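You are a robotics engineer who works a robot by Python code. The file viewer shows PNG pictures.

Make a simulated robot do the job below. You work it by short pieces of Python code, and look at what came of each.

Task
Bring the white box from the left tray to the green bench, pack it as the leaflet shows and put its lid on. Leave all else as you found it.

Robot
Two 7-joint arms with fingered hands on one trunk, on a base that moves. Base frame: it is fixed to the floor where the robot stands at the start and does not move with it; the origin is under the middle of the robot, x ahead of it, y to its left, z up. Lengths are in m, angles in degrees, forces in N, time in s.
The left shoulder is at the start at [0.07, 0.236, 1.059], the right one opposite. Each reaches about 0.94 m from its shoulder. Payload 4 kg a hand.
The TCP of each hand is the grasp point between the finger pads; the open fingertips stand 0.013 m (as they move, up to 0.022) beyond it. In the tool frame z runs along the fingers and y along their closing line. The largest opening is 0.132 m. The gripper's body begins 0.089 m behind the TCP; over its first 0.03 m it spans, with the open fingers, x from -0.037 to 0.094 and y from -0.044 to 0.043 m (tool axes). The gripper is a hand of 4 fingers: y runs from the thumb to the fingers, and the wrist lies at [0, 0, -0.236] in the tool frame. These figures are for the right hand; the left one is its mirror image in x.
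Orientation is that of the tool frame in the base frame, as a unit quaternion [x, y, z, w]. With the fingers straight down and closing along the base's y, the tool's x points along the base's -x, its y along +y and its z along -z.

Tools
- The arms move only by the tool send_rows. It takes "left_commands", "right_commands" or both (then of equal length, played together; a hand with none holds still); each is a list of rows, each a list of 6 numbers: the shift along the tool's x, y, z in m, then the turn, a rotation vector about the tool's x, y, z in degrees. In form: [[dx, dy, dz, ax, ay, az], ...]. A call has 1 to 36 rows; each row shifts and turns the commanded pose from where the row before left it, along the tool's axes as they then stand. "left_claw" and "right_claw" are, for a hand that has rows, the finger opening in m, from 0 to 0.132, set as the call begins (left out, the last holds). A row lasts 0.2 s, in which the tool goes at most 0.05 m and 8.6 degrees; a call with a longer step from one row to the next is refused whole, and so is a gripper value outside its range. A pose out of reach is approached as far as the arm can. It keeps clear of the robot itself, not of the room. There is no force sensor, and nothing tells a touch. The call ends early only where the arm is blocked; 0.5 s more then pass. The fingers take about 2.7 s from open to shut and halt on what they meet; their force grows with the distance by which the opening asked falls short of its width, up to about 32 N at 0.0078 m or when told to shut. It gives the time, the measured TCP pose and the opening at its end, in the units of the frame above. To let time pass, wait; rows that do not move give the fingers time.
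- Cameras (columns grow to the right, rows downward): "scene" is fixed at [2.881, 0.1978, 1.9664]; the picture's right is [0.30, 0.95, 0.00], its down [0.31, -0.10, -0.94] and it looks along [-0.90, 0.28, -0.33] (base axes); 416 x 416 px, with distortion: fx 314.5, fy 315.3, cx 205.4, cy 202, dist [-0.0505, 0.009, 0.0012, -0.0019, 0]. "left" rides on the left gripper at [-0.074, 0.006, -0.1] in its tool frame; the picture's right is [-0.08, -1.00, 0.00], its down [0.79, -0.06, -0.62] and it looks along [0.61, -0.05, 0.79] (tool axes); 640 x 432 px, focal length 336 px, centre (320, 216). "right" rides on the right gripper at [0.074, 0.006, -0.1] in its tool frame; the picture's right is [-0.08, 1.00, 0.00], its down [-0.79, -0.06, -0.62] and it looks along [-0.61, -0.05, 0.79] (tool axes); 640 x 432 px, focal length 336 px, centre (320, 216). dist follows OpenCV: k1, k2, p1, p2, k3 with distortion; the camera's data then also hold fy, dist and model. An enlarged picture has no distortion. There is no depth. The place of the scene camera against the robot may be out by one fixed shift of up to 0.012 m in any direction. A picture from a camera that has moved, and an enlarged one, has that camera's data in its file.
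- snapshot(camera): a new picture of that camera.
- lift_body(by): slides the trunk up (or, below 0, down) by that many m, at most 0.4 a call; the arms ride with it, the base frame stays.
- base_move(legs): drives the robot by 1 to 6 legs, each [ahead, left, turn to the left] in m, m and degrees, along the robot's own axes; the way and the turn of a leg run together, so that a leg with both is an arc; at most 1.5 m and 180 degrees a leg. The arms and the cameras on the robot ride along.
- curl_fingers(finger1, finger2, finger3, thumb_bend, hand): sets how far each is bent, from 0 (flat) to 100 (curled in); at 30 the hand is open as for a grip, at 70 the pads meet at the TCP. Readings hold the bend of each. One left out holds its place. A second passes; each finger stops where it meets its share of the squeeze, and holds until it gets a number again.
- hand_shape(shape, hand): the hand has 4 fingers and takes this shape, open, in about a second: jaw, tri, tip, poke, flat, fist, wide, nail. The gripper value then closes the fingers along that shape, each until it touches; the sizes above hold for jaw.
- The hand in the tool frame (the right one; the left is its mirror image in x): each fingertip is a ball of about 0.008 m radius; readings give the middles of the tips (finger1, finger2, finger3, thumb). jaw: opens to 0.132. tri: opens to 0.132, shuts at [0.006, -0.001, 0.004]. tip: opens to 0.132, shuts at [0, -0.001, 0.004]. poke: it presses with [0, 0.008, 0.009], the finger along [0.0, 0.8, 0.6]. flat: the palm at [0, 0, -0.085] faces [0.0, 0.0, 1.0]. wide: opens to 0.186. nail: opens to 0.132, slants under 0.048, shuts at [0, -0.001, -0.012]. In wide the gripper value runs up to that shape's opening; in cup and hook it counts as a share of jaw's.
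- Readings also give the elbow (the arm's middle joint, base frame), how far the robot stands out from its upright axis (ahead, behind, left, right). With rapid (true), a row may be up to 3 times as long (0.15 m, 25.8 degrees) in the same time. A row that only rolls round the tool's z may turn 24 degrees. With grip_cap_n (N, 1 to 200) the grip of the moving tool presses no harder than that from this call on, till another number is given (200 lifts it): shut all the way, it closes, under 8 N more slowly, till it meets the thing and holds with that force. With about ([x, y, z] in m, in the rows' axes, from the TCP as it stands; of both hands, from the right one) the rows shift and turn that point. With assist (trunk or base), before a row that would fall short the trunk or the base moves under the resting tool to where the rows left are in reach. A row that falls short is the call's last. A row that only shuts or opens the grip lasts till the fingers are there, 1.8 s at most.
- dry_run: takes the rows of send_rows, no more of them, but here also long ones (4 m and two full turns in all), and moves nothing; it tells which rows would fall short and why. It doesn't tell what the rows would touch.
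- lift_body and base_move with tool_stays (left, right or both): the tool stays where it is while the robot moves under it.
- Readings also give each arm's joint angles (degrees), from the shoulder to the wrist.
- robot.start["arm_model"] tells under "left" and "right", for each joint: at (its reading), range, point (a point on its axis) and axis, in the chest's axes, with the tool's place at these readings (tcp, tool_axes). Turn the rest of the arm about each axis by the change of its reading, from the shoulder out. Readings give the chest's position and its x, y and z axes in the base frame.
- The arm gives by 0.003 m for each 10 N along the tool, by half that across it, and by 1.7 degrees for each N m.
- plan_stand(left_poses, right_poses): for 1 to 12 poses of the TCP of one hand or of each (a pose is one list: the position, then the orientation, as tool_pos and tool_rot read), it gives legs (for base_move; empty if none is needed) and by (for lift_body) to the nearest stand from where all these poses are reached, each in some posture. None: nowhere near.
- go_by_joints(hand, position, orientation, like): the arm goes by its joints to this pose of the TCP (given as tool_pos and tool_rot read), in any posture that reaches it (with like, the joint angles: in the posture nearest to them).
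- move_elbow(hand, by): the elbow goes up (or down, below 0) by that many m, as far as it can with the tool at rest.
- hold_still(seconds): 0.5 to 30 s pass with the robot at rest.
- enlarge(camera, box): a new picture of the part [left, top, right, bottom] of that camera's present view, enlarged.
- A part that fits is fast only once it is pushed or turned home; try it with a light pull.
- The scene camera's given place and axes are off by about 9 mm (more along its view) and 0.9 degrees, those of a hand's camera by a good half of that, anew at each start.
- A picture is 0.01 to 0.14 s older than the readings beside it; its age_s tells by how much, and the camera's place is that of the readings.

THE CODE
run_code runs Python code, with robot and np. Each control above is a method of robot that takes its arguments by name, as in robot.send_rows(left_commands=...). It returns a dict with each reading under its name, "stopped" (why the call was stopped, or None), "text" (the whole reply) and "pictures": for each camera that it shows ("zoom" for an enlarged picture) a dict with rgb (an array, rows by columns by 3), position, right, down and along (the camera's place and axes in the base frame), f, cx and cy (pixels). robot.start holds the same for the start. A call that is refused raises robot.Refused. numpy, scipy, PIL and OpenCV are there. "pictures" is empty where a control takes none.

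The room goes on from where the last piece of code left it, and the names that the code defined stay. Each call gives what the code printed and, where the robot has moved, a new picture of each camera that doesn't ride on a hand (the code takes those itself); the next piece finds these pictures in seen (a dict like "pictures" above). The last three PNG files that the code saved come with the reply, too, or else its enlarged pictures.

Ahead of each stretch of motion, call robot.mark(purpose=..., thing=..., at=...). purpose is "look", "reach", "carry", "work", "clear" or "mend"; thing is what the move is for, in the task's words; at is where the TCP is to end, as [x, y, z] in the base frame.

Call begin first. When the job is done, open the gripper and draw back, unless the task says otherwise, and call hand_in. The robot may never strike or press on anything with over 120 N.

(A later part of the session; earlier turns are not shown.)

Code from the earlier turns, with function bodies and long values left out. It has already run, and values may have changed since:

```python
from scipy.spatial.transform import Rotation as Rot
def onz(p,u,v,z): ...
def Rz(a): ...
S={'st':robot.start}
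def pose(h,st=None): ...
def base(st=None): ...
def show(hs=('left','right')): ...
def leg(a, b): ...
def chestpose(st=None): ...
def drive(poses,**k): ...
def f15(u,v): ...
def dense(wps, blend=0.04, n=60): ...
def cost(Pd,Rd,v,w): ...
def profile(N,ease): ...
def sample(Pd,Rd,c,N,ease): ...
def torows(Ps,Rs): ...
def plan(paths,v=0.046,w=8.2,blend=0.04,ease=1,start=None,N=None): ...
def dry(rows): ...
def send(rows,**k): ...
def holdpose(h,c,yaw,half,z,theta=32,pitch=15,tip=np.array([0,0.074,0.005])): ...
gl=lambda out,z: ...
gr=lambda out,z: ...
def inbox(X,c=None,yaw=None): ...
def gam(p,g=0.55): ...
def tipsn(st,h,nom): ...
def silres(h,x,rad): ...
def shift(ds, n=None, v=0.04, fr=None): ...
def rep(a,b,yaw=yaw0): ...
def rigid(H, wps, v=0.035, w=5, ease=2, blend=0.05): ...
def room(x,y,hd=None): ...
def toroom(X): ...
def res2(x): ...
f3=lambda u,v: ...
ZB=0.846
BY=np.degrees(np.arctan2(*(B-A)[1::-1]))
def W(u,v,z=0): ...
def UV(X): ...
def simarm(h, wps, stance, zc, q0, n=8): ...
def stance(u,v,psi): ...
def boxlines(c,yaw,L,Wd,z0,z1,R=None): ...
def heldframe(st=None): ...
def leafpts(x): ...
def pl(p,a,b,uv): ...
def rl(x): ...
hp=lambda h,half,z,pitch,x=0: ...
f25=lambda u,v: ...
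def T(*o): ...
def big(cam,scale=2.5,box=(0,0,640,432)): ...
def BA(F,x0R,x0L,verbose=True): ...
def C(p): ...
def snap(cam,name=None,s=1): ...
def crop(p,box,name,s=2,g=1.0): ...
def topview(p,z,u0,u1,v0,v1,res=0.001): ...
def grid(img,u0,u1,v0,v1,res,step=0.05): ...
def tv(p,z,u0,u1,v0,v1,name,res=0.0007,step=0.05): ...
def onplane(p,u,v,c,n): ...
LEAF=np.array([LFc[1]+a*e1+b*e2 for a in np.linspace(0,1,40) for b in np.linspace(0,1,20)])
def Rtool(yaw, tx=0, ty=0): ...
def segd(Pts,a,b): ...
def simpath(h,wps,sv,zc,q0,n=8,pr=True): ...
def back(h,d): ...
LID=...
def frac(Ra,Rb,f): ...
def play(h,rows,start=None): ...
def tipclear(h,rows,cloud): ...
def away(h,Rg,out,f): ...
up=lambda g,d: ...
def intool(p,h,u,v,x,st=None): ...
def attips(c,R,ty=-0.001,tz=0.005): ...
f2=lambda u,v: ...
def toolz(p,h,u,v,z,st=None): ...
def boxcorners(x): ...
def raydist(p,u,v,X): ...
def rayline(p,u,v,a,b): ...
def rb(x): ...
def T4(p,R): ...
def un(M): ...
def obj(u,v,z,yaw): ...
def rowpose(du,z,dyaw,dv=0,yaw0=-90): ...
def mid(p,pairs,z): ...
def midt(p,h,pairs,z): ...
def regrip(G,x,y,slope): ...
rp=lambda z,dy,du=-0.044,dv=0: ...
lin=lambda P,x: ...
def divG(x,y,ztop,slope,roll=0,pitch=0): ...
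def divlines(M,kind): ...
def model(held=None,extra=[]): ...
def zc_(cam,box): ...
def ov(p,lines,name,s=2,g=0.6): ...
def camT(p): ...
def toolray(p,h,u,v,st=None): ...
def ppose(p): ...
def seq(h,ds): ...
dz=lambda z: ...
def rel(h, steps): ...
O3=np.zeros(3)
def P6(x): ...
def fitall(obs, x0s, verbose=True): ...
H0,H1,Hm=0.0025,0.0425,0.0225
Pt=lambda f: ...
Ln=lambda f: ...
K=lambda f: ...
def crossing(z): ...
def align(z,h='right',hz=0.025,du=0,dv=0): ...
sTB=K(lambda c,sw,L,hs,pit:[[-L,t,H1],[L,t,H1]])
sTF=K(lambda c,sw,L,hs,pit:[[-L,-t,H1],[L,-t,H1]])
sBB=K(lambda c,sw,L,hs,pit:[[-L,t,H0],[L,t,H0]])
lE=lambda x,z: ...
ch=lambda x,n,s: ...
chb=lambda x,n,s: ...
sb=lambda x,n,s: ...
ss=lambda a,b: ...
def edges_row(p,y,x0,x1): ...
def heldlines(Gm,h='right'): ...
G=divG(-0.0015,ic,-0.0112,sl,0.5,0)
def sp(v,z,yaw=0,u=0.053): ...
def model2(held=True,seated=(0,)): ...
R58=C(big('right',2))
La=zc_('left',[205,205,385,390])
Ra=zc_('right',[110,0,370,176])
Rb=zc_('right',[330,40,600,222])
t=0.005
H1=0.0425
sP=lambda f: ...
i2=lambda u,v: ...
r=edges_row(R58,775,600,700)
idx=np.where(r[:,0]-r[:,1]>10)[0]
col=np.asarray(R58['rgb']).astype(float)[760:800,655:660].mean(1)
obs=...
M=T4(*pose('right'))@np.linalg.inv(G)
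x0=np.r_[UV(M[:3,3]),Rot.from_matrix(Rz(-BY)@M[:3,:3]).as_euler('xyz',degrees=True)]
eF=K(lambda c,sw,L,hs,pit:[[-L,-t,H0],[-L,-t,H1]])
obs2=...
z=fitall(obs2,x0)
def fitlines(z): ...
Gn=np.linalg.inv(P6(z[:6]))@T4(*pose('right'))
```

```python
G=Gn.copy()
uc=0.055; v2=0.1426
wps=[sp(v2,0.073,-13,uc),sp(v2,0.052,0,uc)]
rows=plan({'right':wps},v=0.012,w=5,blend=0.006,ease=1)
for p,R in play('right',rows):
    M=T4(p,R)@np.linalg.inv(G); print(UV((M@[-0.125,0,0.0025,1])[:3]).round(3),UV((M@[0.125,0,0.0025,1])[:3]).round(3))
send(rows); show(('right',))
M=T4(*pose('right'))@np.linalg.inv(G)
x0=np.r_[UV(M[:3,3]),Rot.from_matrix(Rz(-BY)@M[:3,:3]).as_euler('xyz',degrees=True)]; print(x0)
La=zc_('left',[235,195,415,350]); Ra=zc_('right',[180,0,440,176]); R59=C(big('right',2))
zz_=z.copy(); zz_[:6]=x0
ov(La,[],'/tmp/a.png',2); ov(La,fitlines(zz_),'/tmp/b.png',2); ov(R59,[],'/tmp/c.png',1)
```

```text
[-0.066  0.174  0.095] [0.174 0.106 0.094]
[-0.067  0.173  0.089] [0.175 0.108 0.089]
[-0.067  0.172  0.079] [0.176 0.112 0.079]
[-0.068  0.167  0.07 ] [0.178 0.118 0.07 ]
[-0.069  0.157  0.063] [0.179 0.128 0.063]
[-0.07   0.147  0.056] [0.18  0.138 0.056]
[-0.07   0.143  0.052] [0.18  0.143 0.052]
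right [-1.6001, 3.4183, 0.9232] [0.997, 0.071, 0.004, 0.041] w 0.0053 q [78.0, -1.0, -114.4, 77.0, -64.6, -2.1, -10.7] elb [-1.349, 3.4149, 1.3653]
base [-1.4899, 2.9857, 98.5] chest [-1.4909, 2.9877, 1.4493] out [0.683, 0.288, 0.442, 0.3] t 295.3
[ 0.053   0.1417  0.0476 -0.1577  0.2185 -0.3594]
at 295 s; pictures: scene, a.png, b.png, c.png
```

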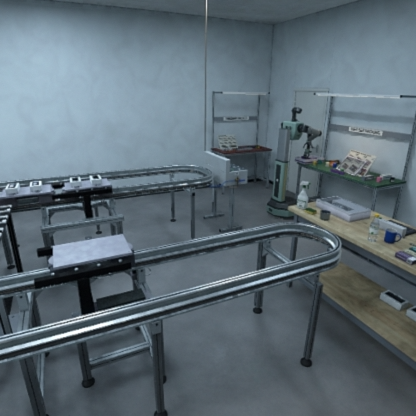

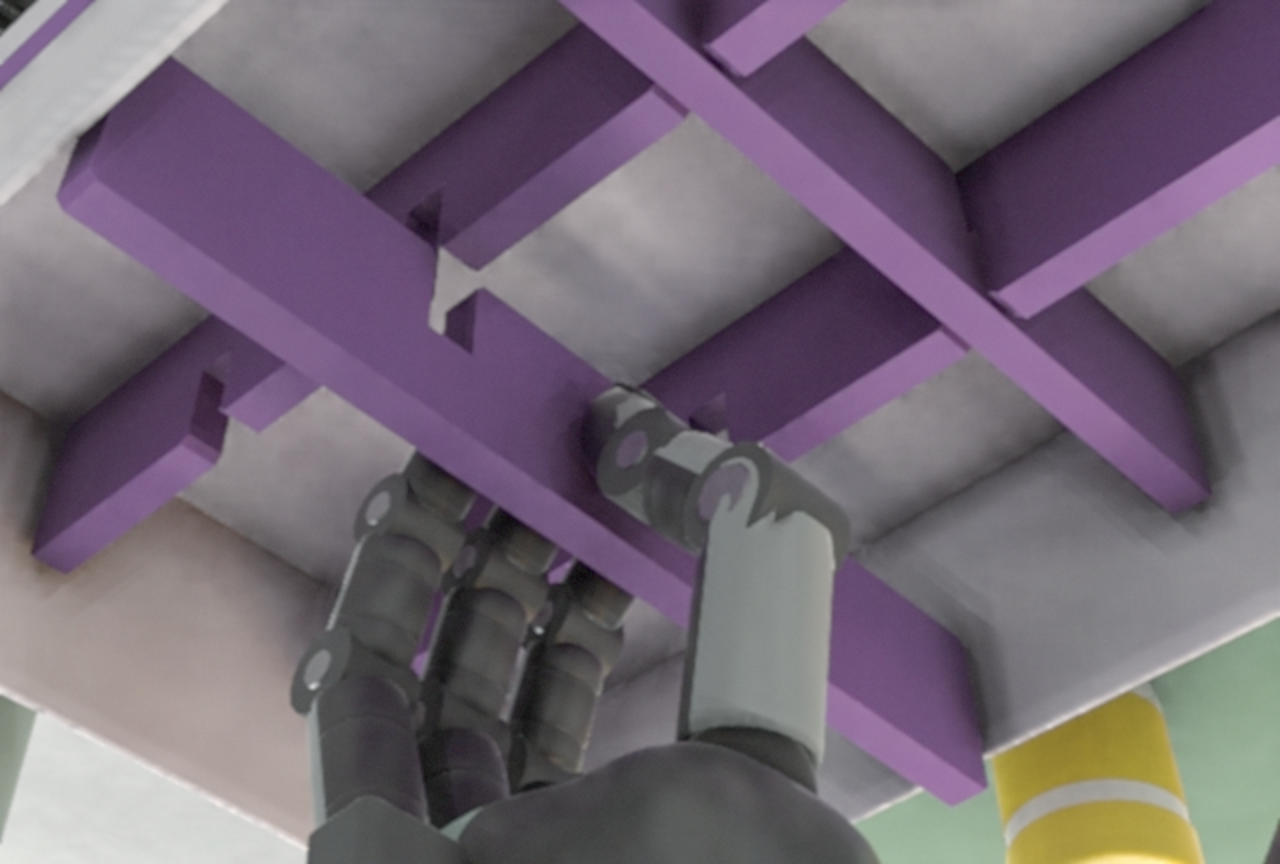

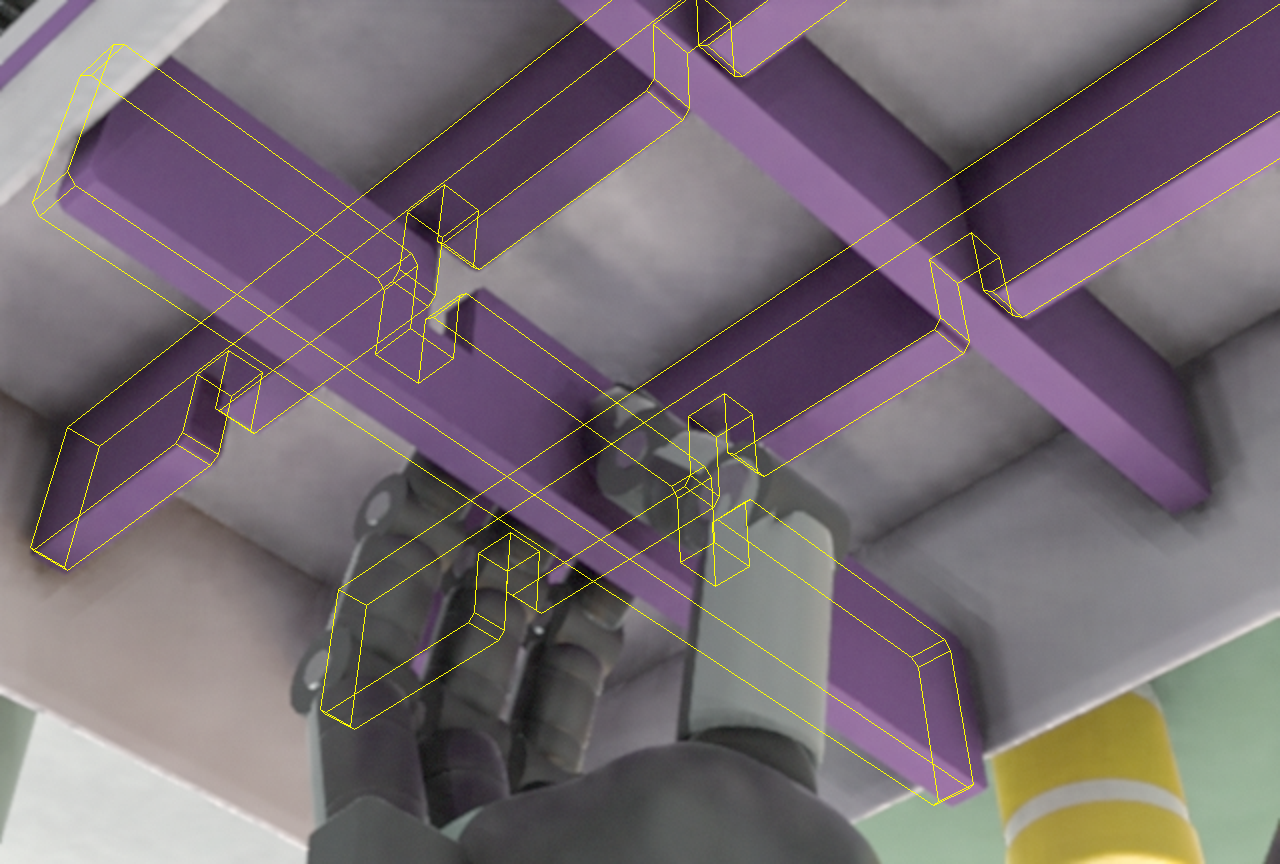

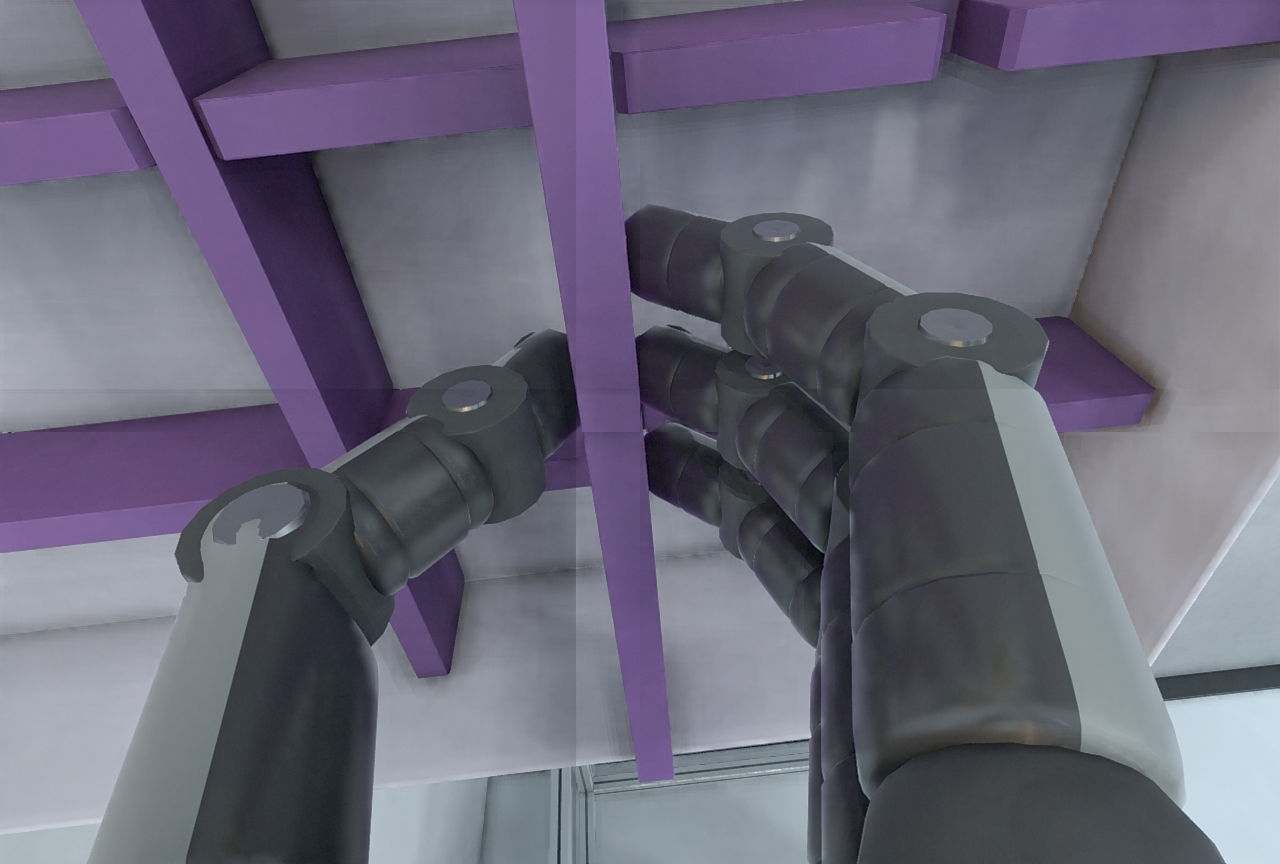

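```python
La['cam']='left';R59['cam']='right'
Pt=lambda f:K(f)
obs=[(La,(428,326),'s','p',ss(-1,-1)),(La,(472,355),'s','p',ss(-1,1)),(La,(483,288),'s','p',K(lambda c,sw,L,hs,pit:[-hs+sw+c,t,H0])),
(La,(103,184),'s','p',K(lambda c,sw,L,hs,pit:[-L+c,t,H1])),(La,(66,212),'s','p',K(lambda c,sw,L,hs,pit:[-L+c,-t,H1])),(La,(687,630),'s','l',sTF),(La,(951,805),'s','p',K(lambda c,sw,L,hs,pit:[L-c,-t,H1])),(La,(986,790),'s','p',K(lambda c,sw,L,hs,pit:[L-c,t,H1])),
(La,(175,60),'s','l',sBB),(La,(610,383),'s','l',sBB),(La,(850,553),'s','l',sBB),(La,(958,636),'s','p',K(lambda c,sw,L,hs,pit:[L-c,t,H0])),
(La,(407,213),'o','p',sb(-t,1,-1)),(La,(442,190),'o','p',sb(-t,1,1)),(La,(480,270),'o','p',ch(t,1,1)),(La,(203,371),'o','p',sb(-t,2,-1)),(La,(216,463),'o','p',ch(t,2,-1)),(La,(261,432),'o','p',ch(t,2,1)),(La,(684,118),'o','p',ch(t,0,-1)),(La,(744,77),'o','p',ch(t,0,1)),(La,(652,93),'o','p',ch(-t,0,-1)),
(La,(724,392),'i','p',sb(-t,1,1)),(La,(962,356),'i','p',ch(t,0,-1)),(La,(935,332),'i','p',ch(-t,0,-1)),(La,(1027,319),'i','p',ch(t,0,1)),(La,(1000,296),'i','p',ch(-t,0,1)),(La,(790,462),'i','l',lE(t,H1))]
for uv,part,kind,fn in [((515,5),'s','l',sTB),((605,5),'s','l',sTF),((640,780),'s','p',K(lambda c,sw,L,hs,pit:[-L+c,t,H1])),((675,779),'s','p',K(lambda c,sw,L,hs,pit:[-L+c,-t,H1])),
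 ((197,100),'i','p',ch(t,0,-1)),((225,160),'i','p',ch(-t,0,-1)),((112,111),'i','p',ch(t,0,1)),((134,170),'i','p',ch(-t,0,1)),((623,53),'i','p',ch(t,1,-1)),((628,113),'i','p',ch(-t,1,-1)),((938,14),'i','p',ch(t,2,1)),((932,80),'i','p',ch(-t,2,1)),((1024,7),'i','p',ch(t,2,-1)),((1013,70),'i','p',ch(-t,2,-1)),
 ((5,551),'o','l',lE(-t,H1)),((1140,422),'o','l',lE(-t,H1)),((1150,393),'o','l',lE(t,H1)),((5,433),'o','l',lE(t,H0)),((1062,317),'o','l',lE(t,H0))]:
    obs.append((R59,i2(*uv),part,kind,fn))
S['li']=np.array([0.0993,0.215]);S['lo']=np.array([0.0118,0.2147])
z=fitall(obs,x0)
def atslot(z,n):
    y=z.copy()
    for k in(6,9): y[k]+=np.sin(np.radians(z[k+2]))*n*z[22]; y[k+1]-=n*z[22]
    return y
y=atslot(z,1); crossing(y); print(align(y,hz=0.044))
ov(La,fitlines(z),'/tmp/a.png',2)
```

```text
short [0.0562 0.1443 0.0465] [ 0.0534  0.0149 -0.3687] inner [0.0998 0.215  0.1888] outer [ 0.0124  0.2148 -0.4702]
cam [-0.7042  0.1905  0.8633] [ 0.0014 -0.0033  0.0031] dims [0.0023 0.0054 0.1251 0.0447 0.0714]
[ 1.3 -0.8 -1.2 -0.8  1.7  1.4 -0.9 -0.7  0.   1.2 -0.9 -1.3 -0.8 -0.8 -2.4  1.1 -1.   3.6  1.9  2.4  3.9 -0.9  3.7 -4.   1.9 -0.5 -1.2  1.5 -1.4  1.5 -2.1
  0.4  0.2  3.3  0.7  0.8 -2.4 -0.5  1.7  2.2  2.  -1.1  0.2 -1.3 -2.8 -0.5 -4.5 -2.2  0.3 -0.6  0.1 -0.5  1.6  0.3 -1.5  1.6 -1.2  1.2 -0.6 -1.6 -0.7  2.9
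 -1.1 -3.2 -0.6 -2.8  0.9  1.4  1.3 -1.6 -0.3  2.1  0.1  0.1  0.3 -0.8 -0.3  1.  -0.8 -0.6 -2.8  0.8  3.5  1.  -2.2  2.1  0.4 -0.9  0.3 -0.5  0.1  1.7 -2.5
  0.3  0.3 -0.1  0.  -0.  -0.   0.1 -0.   0.1  0. ]
inner du(legs) 0.81  dv(slot top) 0.43  dv(bottom) 0.45  height over seat 43.0
outer du(legs) -0.24  dv(slot top) 1.18  dv(bottom) 1.20  height over seat 43.0
(array([-0.0002, -0.0009,  0.001 ]), array([-0.0509, -0.0219,  0.4833]))
at 295 s; pictures: a.png
```

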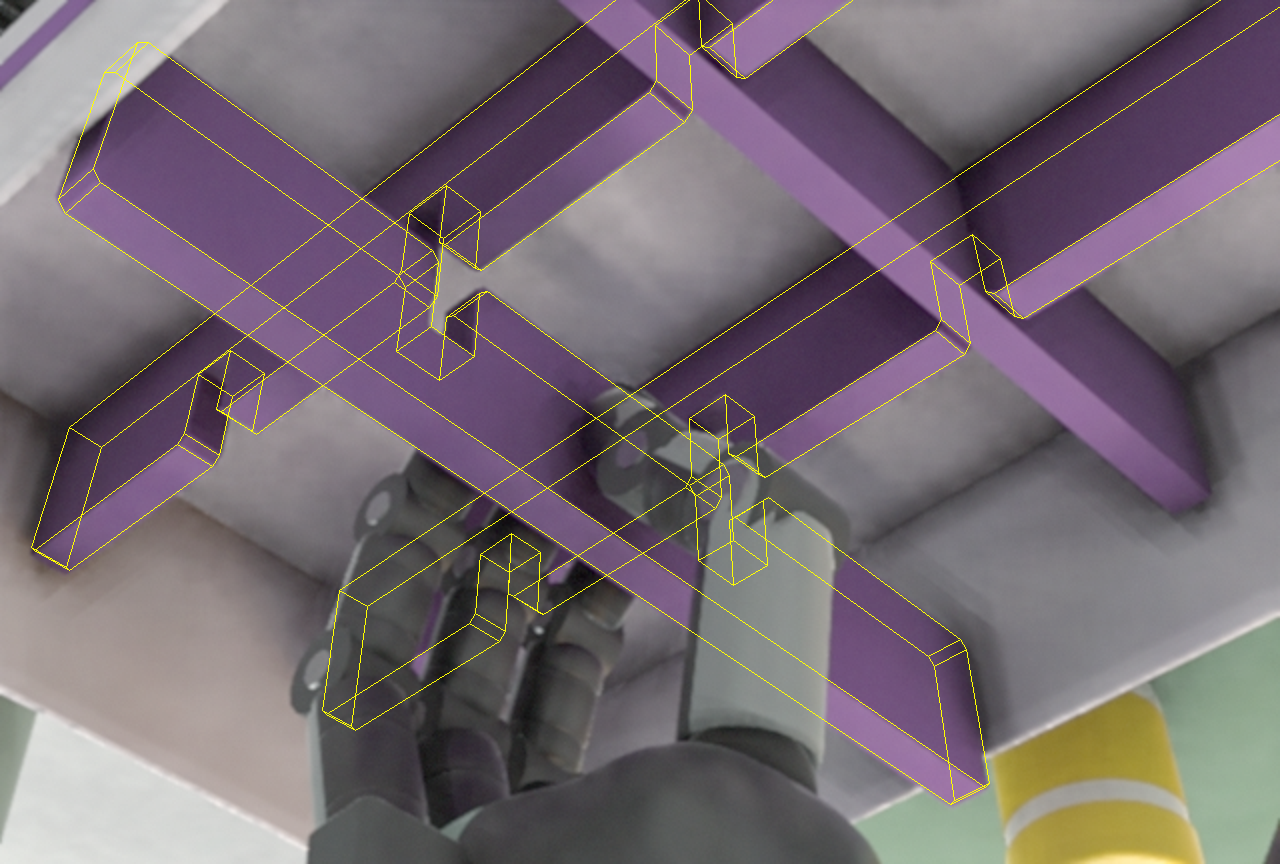

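```python
d0=np.array([-0.0001,-0.0012,0])
rows=rel('right',[(d0+dz(-0.003),[0,0,0.45])]+[(dz(-0.004),[0,0,0])]*4)
z0=UV(pose('right')[0]); send(rows); print(z0,UV(pose('right')[0]),S['st']['right_grip_width'])
La=zc_('left',[255,205,375,290]); Ra=zc_('right',[230,0,360,88])
x1=z[:6]+np.array([0,-0.0012,-0.019,0,0,0.45]); zz_=z.copy(); zz_[:6]=x1
ov(La,[],'/tmp/a.png',2); ov(La,fitlines(zz_),'/tmp/b.png',2); ov(Ra,[],'/tmp/c.png',2)
```

```text
[0.0532 0.1442 0.0772] [0.0545 0.1422 0.0579] 0.0047
at 297 s; pictures: scene, a.png, b.png, c.png
```

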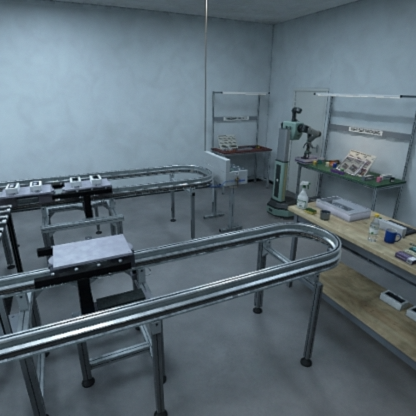

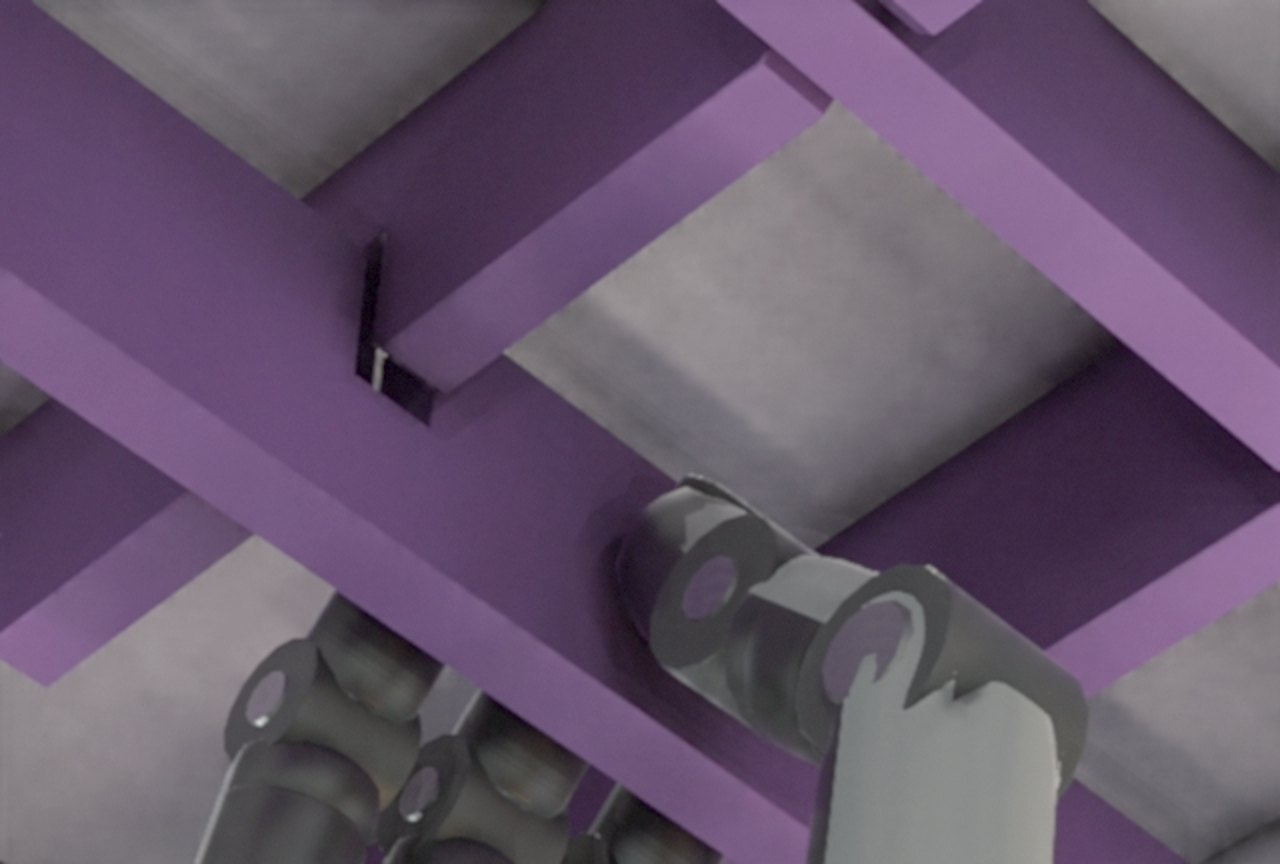

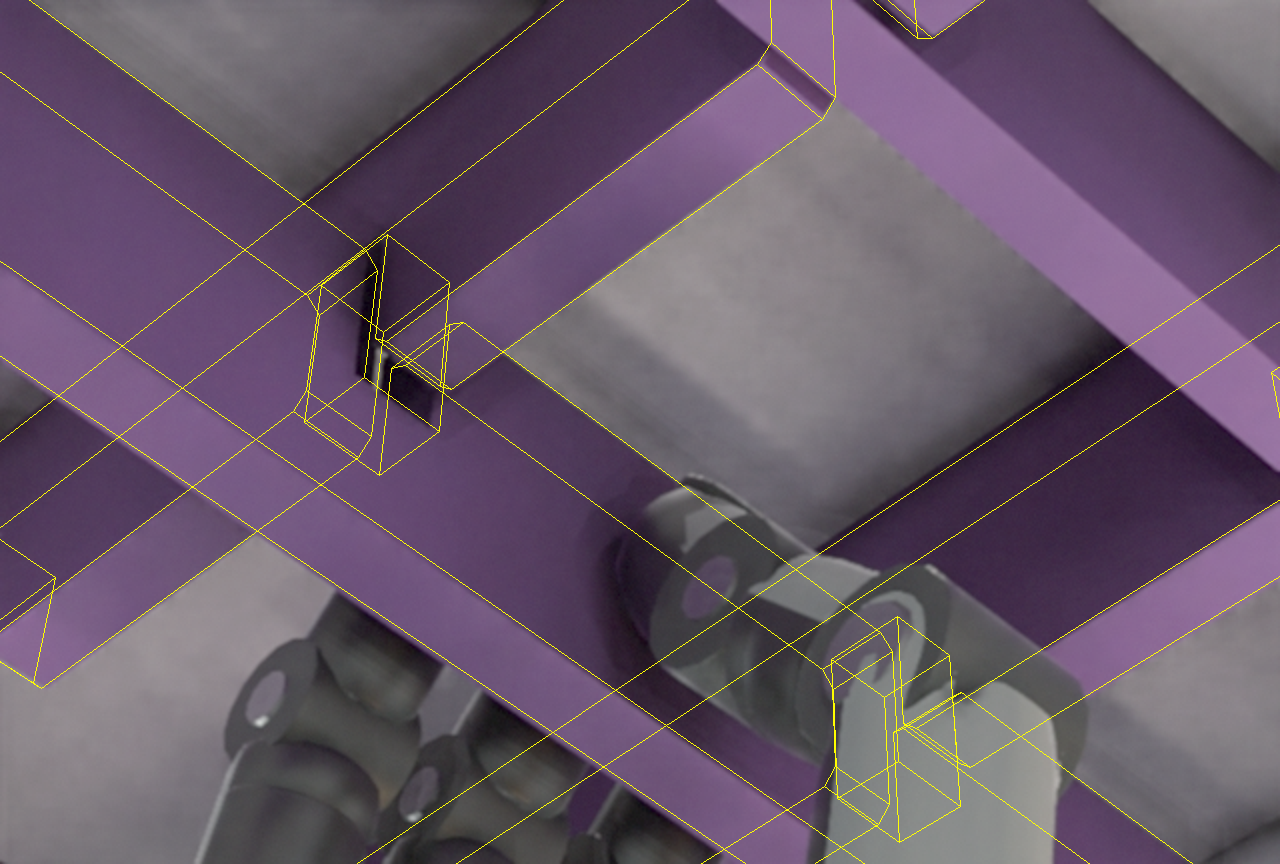

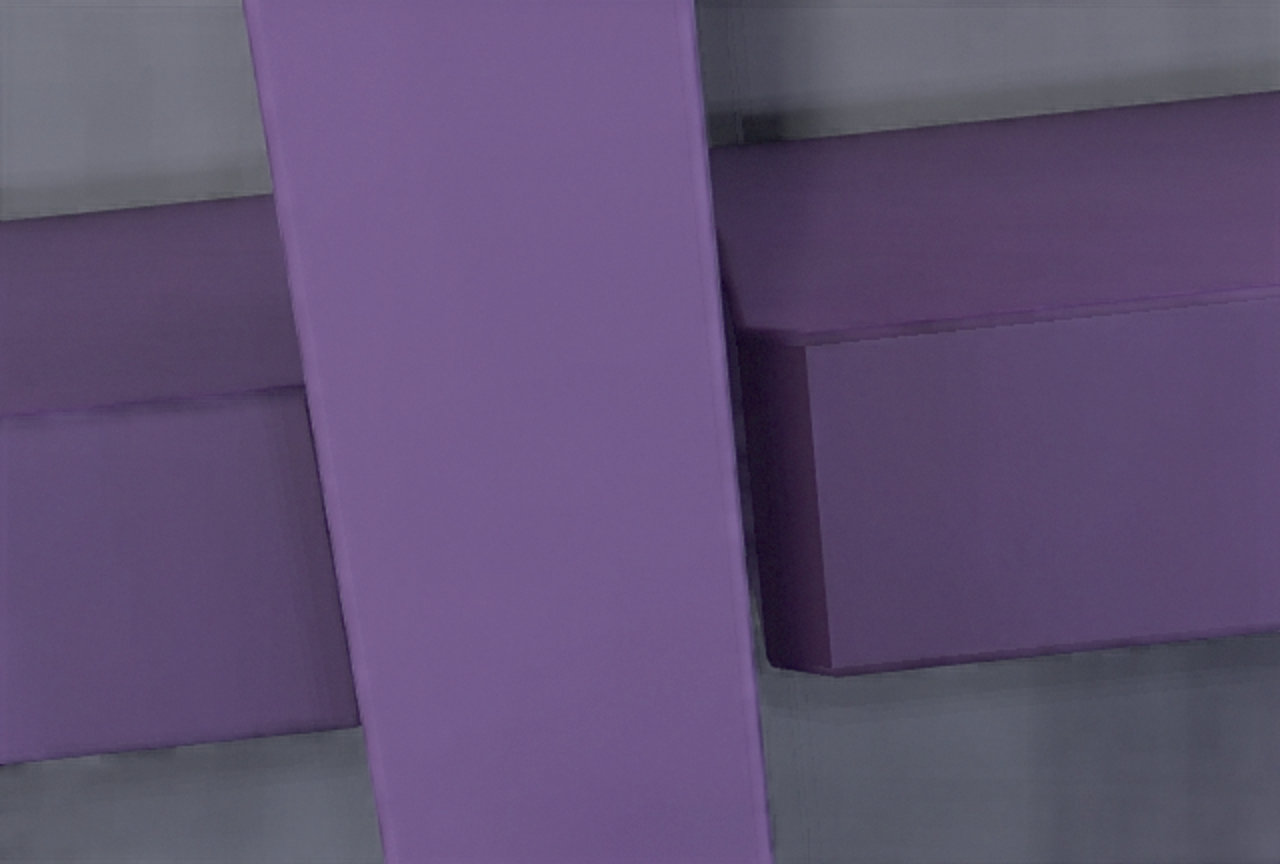

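```python
Ra['cam']='right';La['cam']='left'
zt_s=0.046+0.0238
def uvz(p,u,v,z): return UV(onz(p,*f2(u,v),ZB+z))[:2]
print('short back',uvz(Ra,243,5,zt_s),uvz(Ra,386,860,zt_s)); print('short front',uvz(Ra,696,5,zt_s),uvz(Ra,775,860,zt_s))
print('chamfer top',uvz(Ra,806,346,0.046),uvz(Ra,832,668,0.046)); print('chamfer bot',uvz(Ra,742,330,0.044),uvz(Ra,770,662,0.044))
Rb=zc_('right',[250,180,380,268]); Rb['cam']='right'; ov(Rb,[],'/tmp/a.png',2)
R60=C(big('right',2)); ov(R60,[],'/tmp/b.png',1)
Lb=zc_('left',[235,195,415,350]); Lb['cam']='left'; ov(Lb,[],'/tmp/c.png',2)
```

```text
short back [0.1163 0.152 ] [0.0966 0.1517]
short front [0.1155 0.1414] [0.0957 0.1412]
chamfer top [0.1043 0.1383] [0.0947 0.1382]
chamfer bot [0.1046 0.1402] [0.0946 0.1402]
at 297 s; pictures: a.png, b.png, c.png
```

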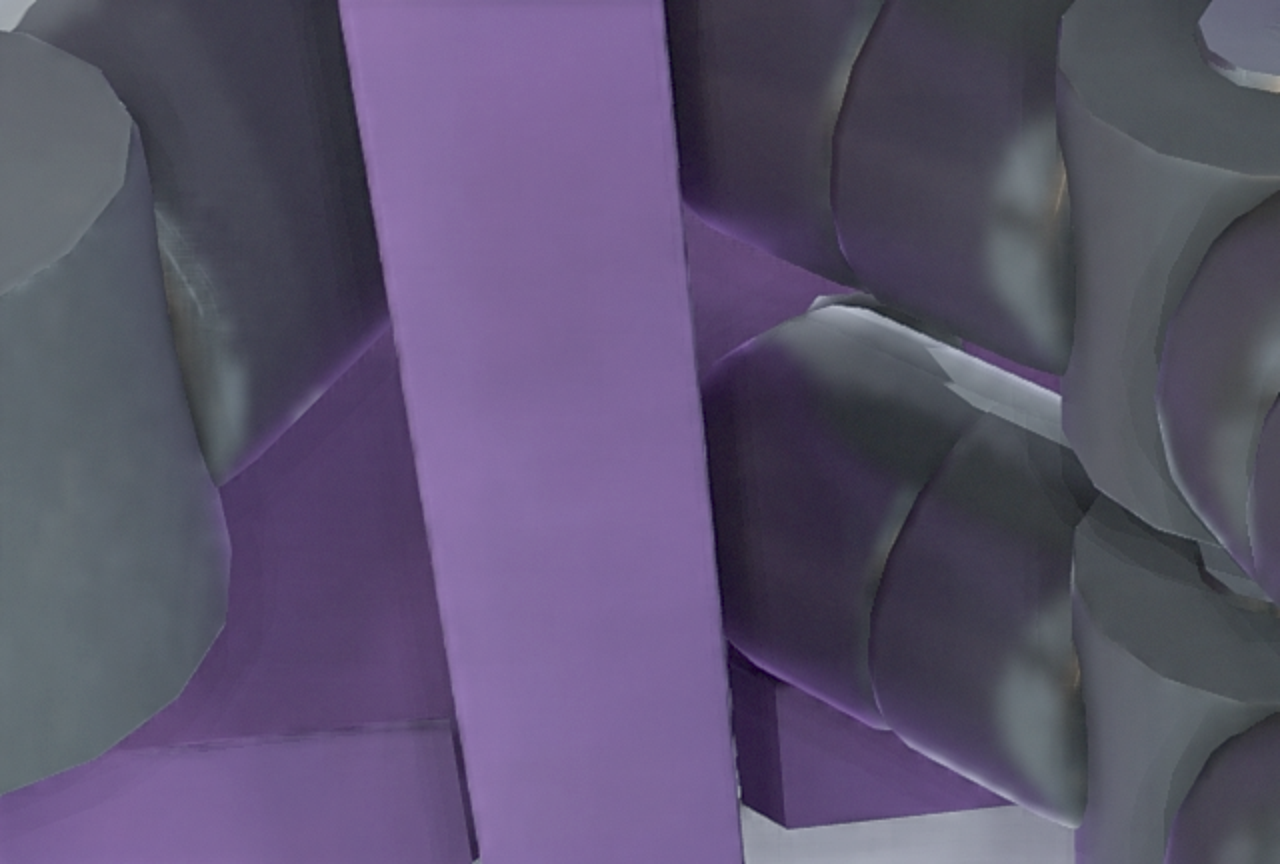

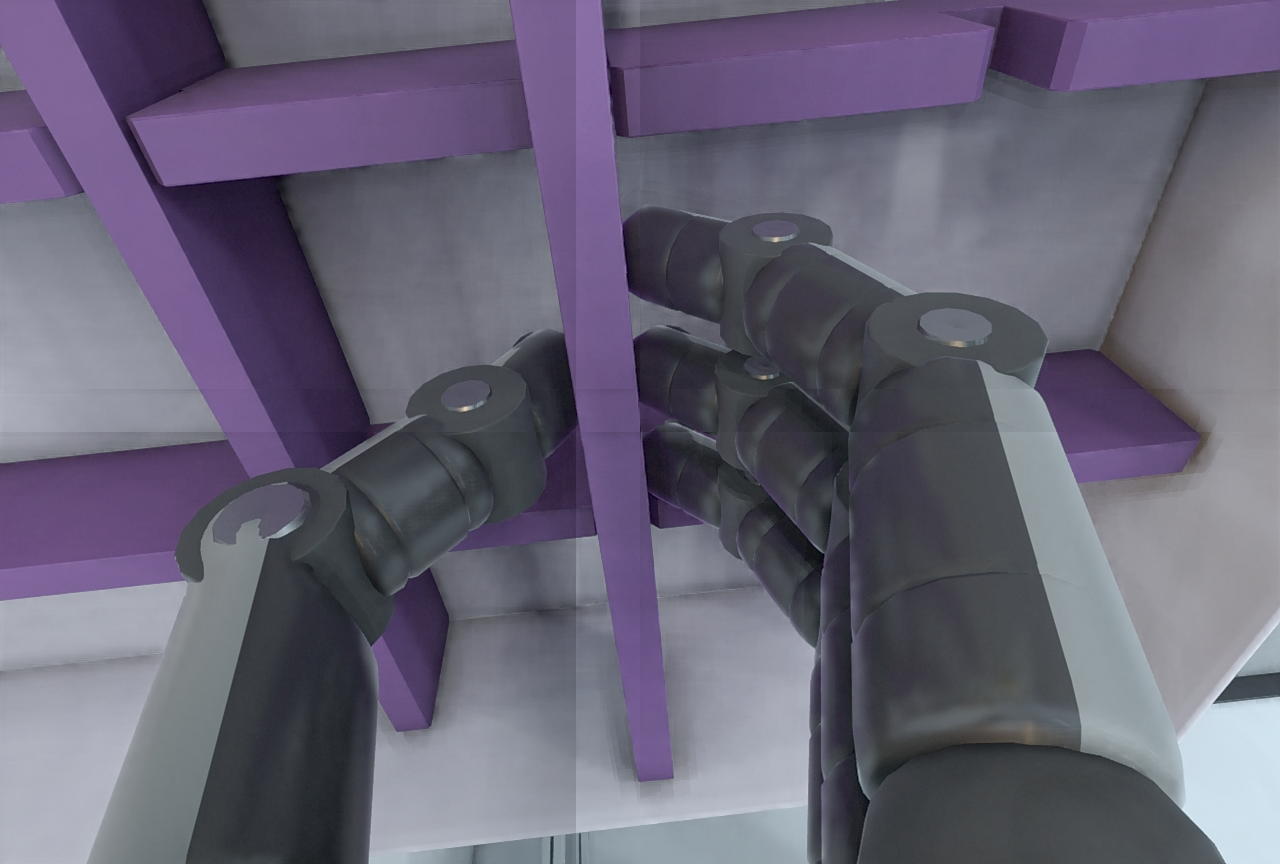

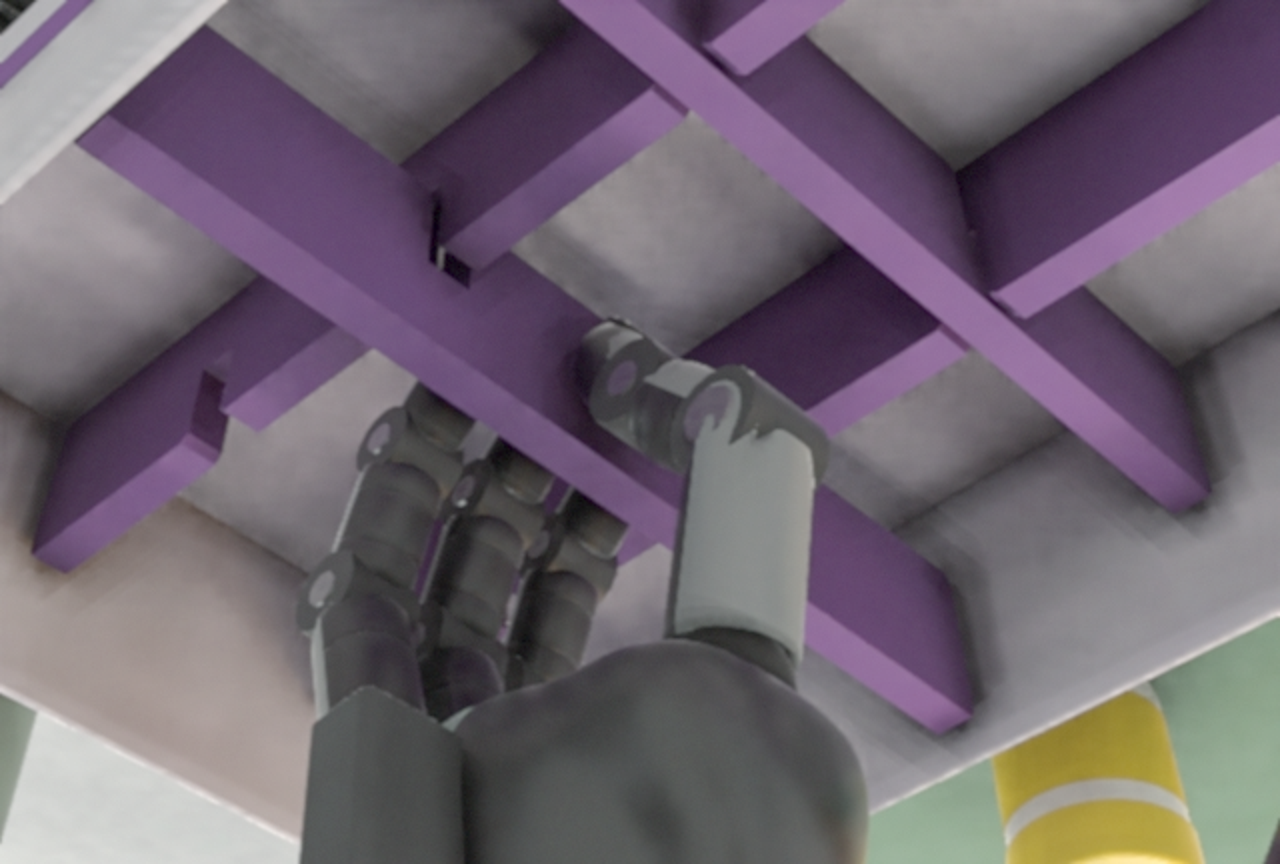

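```python
print('short back',uvz(Rb,340,5,zt_s),uvz(Rb,481,860,zt_s)); print('short front',uvz(Rb,666,5,zt_s),uvz(Rb,745,860,zt_s))
print('front chamfer top',uvz(Rb,778,690,0.046),uvz(Rb,787,828,0.046)); print('back chamfer top',uvz(Rb,452,720,0.046),uvz(Rb,471,858,0.046))
```

```text
short back [0.0676 0.1513] [0.0278 0.1508]
short front [0.0665 0.1408] [0.0263 0.1403]
front chamfer top [0.0129 0.1373] [0.0034 0.1372]
back chamfer top [0.013  0.1531] [0.0035 0.1531]
at 297 s; pictures: none, as the robot has not moved
```

```python
robot.mark(purpose='work',thing='short divider',at=[float(x) for x in pose('right')[0]+dz(-0.025)])
z0=UV(pose('right')[0])
send(rel('right',[(dz(-0.003),O3)]*3)); z1=UV(pose('right')[0]); print(z0,z1)
if z0[2]-z1[2]>0.0072:
    send(rel('right',[(dz(-0.004),O3)]*4)); print(UV(pose('right')[0]))
Lb=zc_('left',[235,195,415,350]); ov(Lb,[],'/tmp/a.png',2); R61=C(big('right',2)); ov(R61,[],'/tmp/b.png',1)
show(('right',))
```

```text
[0.0545 0.1422 0.0579] [0.052  0.1423 0.0477]
[0.0527 0.1434 0.0334]
right [-1.6005, 3.4175, 0.8794] [0.996, 0.075, 0.002, 0.041] w 0.0047 q [73.5, -3.4, -117.1, 70.1, -61.2, -2.7, -14.5] elb [-1.3629, 3.4055, 1.3378]
base [-1.4899, 2.9858, 98.5] chest [-1.4903, 2.9869, 1.4488] out [0.682, 0.288, 0.441, 0.299] t 298.7
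at 299 s; pictures: scene, a.png, b.png
```

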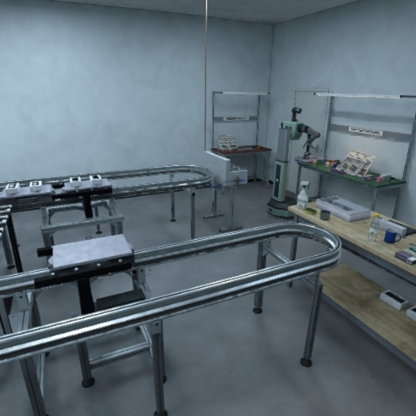

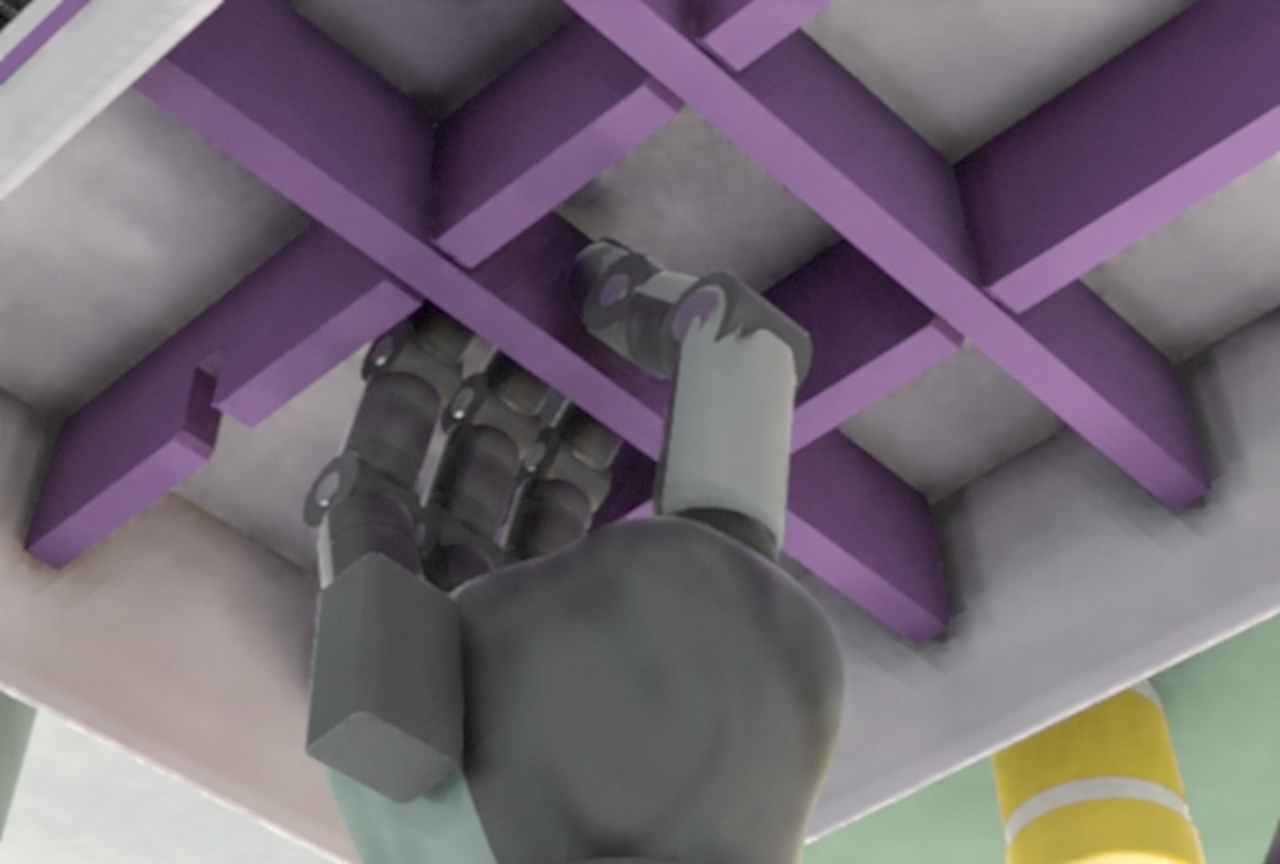

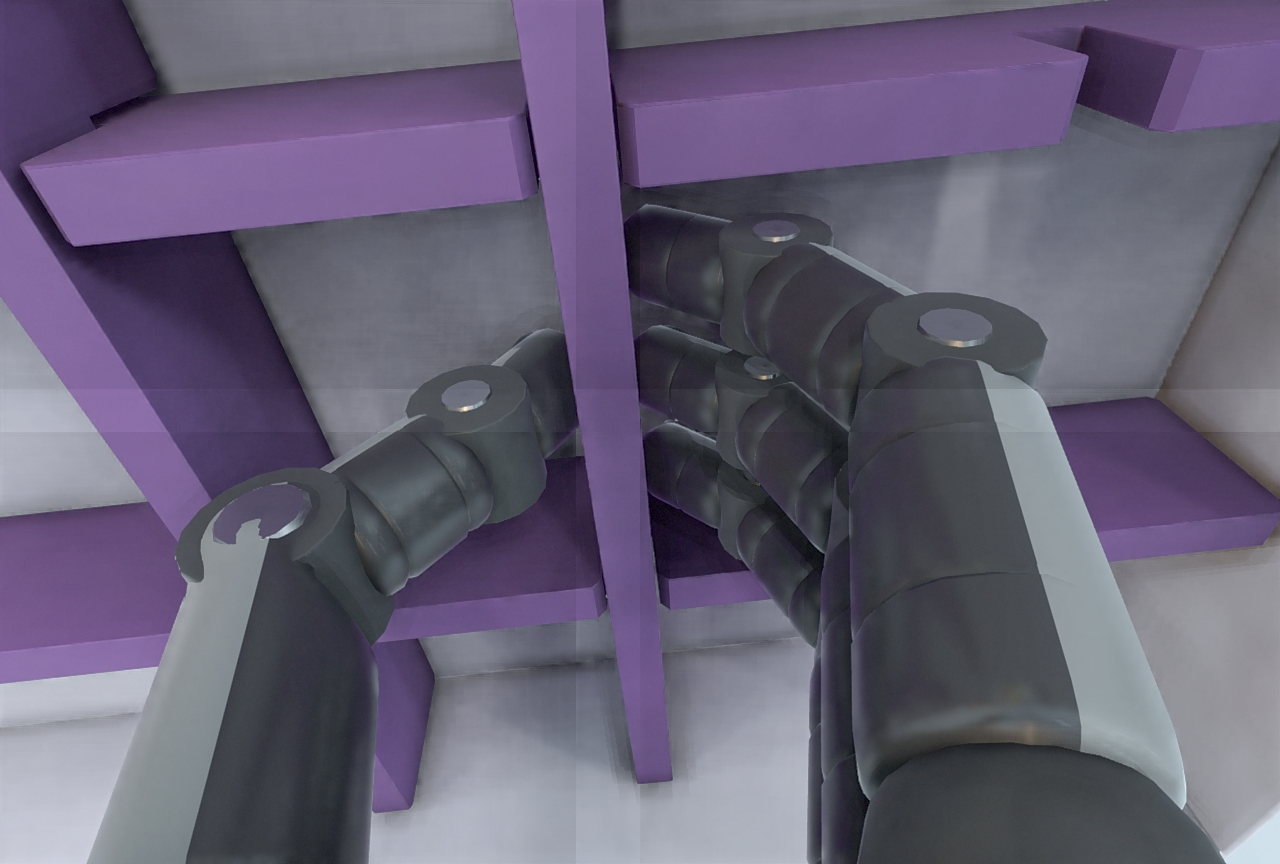

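```python
p0,R0=pose('right')
g2=attips(W(0.841,0.026,0.027),Rtool(0.3))
hov=up(g2,0.065)
wps=[(p0+dz(0.085),R0),(W(0.30,0.10,0.135),Rtool(0)),(W(0.80,0.025,0.13),Rtool(0.3)),hov]
rows=plan({'right':wps},v=0.046,w=8,blend=[0.035,0.05,0.03],ease=2)
dry(rows)
print(tipclear('right',rows,LID).min(),tipclear('right',rows,LEAF).min())
q=simpath('right',wps+[g2],chestpose(),1.449,S['st']['right_joint angles'])
print(LID.min(0),LID.max(0))
print(robot.start['arm_model']['right'])
```

```text
22 rows: every row is in reach
right fingertips at the last pose, as now bent (base frame): [[-0.778, 3.402, 0.942], [-0.801, 3.399, 0.942], [-0.824, 3.396, 0.942], [-0.804, 3.42, 0.944]]
0.143 0.207
   right [  81.    0. -111.   82.  -68.   -1.   -8.] err 0.0 elb [0.31 0.12 0.54] j5 [0.05 0.17 0.43] j6 [0.05 0.16 0.35] leaf clr 0.507
   right [  87.   42. -119.  118.  -63.  -15.  -17.] err 0.0 elb [0.55 0.05 0.58] j5 [0.31 0.12 0.45] j6 [0.3  0.1  0.37] leaf clr 0.375
   right [  93.   89. -126.   74.  -58.    9. -103.] err 0.0 elb [ 0.68 -0.19  0.59] j5 [0.79 0.03 0.44] j6 [0.8  0.02 0.37] leaf clr 0.21
   right [  84.   81. -131.   60.  -47.   21. -102.] err 0.0 elb [ 0.68 -0.15  0.57] j5 [0.81 0.03 0.41] j6 [0.84 0.02 0.33] leaf clr 0.188
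   right [  67.   72. -131.   51.  -31.   27.  -93.] err 0.0 elb [ 0.66 -0.11  0.54] j5 [0.8  0.03 0.34] j6 [0.84 0.02 0.27] leaf clr 0.171
[ 0.6667  0.1162 -0.0003] [1.1248 0.382  0.2221]
{'at': [167.39, 13.21, -140.27, 90.44, -83.74, 71.7, 44.59], 'range': [[-66.0, 170.0], [-23.0, 147.0], [-147.0, 147.0], [2.0, 144.0], [-84.0, 84.0], [-115.0, 115.0], [-172.0, 172.0]], 'point': [[0.067, -0.1623, 0.0005], [0.067, -0.2355, 0.0005], [0.0889, -0.2593, 0.0995], [0.1645, -0.2954, 0.33], [0.39, -0.1276, 0.3513], [0.4424, -0.1806, 0.3269], [0.4427, -0.1806, 0.2719]], 'axis': [[0.0, -1.0, 0.0], [0.9765, 0.0, -0.2155], [0.2098, -0.2285, 0.9507], [-0.5863, 0.7487, 0.3093], [0.2158, -0.2237, 0.9505], [0.7123, 0.7019, 0.0034], [0.0048, 0.0, -1.0]], 'slides': [False, False, False, False, False, False, False], 'tcp': [0.4435, -0.1806, 0.0905], 'tool_axes': [[-1.0, 0.0001, -0.0048], [0.0001, 1.0, 0.0], [0.0048, 0.0, -1.0]]}
at 299 s; pictures: scene
```

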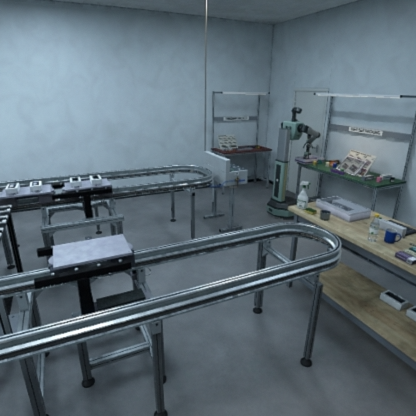

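```python
robot.mark(purpose='clear',thing='short divider',at=[float(x) for x in p0+dz(0.085)])
send(rel('right',[(dz(0.001),O3),(dz(0.001),O3),(O3,O3)]),right_claw=0.024)
print(S['st']['right_grip_width'],S['st']['right_fingertips'])
assert S['st']['right_grip_width']>0.016
Lf=zc_('left',[235,195,415,350]); ov(Lf,[],'/tmp/c.png',2)
robot.mark(purpose='reach',thing='short divider',at=[float(x) for x in g2[0]])
p0,R0=pose('right')
wps=[(p0+dz(0.085),R0),(W(0.30,0.10,0.135),Rtool(0)),(W(0.80,0.025,0.13),Rtool(0.3)),hov]
send(plan({'right':wps},v=0.046,w=8,blend=[0.035,0.05,0.03],ease=2)); show(('right',)); print(UV(pose('right')[0]))
R62=C(big('right',2)); L62=C(big('left',2)); ov(R62,[],'/tmp/a.png',1,0.8); ov(L62,[],'/tmp/b.png',1,0.8)
```

```text
0.0191 [[0.0232, 0.0187, 0.0055], [0.0004, 0.0186, 0.0051], [-0.0227, 0.017, 0.0068], [-0.0003, -0.0191, 0.0044]]
right [-0.8025, 3.4105, 0.9468] [0.998, 0.07, 0.002, 0.0] w 0.0237 q [77.7, 82.4, -120.3, 60.2, -50.5, 17.9, -104.9] elb [-0.9361, 3.2014, 1.4185]
base [-1.4899, 2.9857, 98.5] chest [-1.4868, 2.9873, 1.449] out [0.682, 0.288, 0.437, 0.842] t 305.3
[0.8422 0.0268 0.1008]
at 305 s; pictures: scene, c.png, a.png, b.png
```

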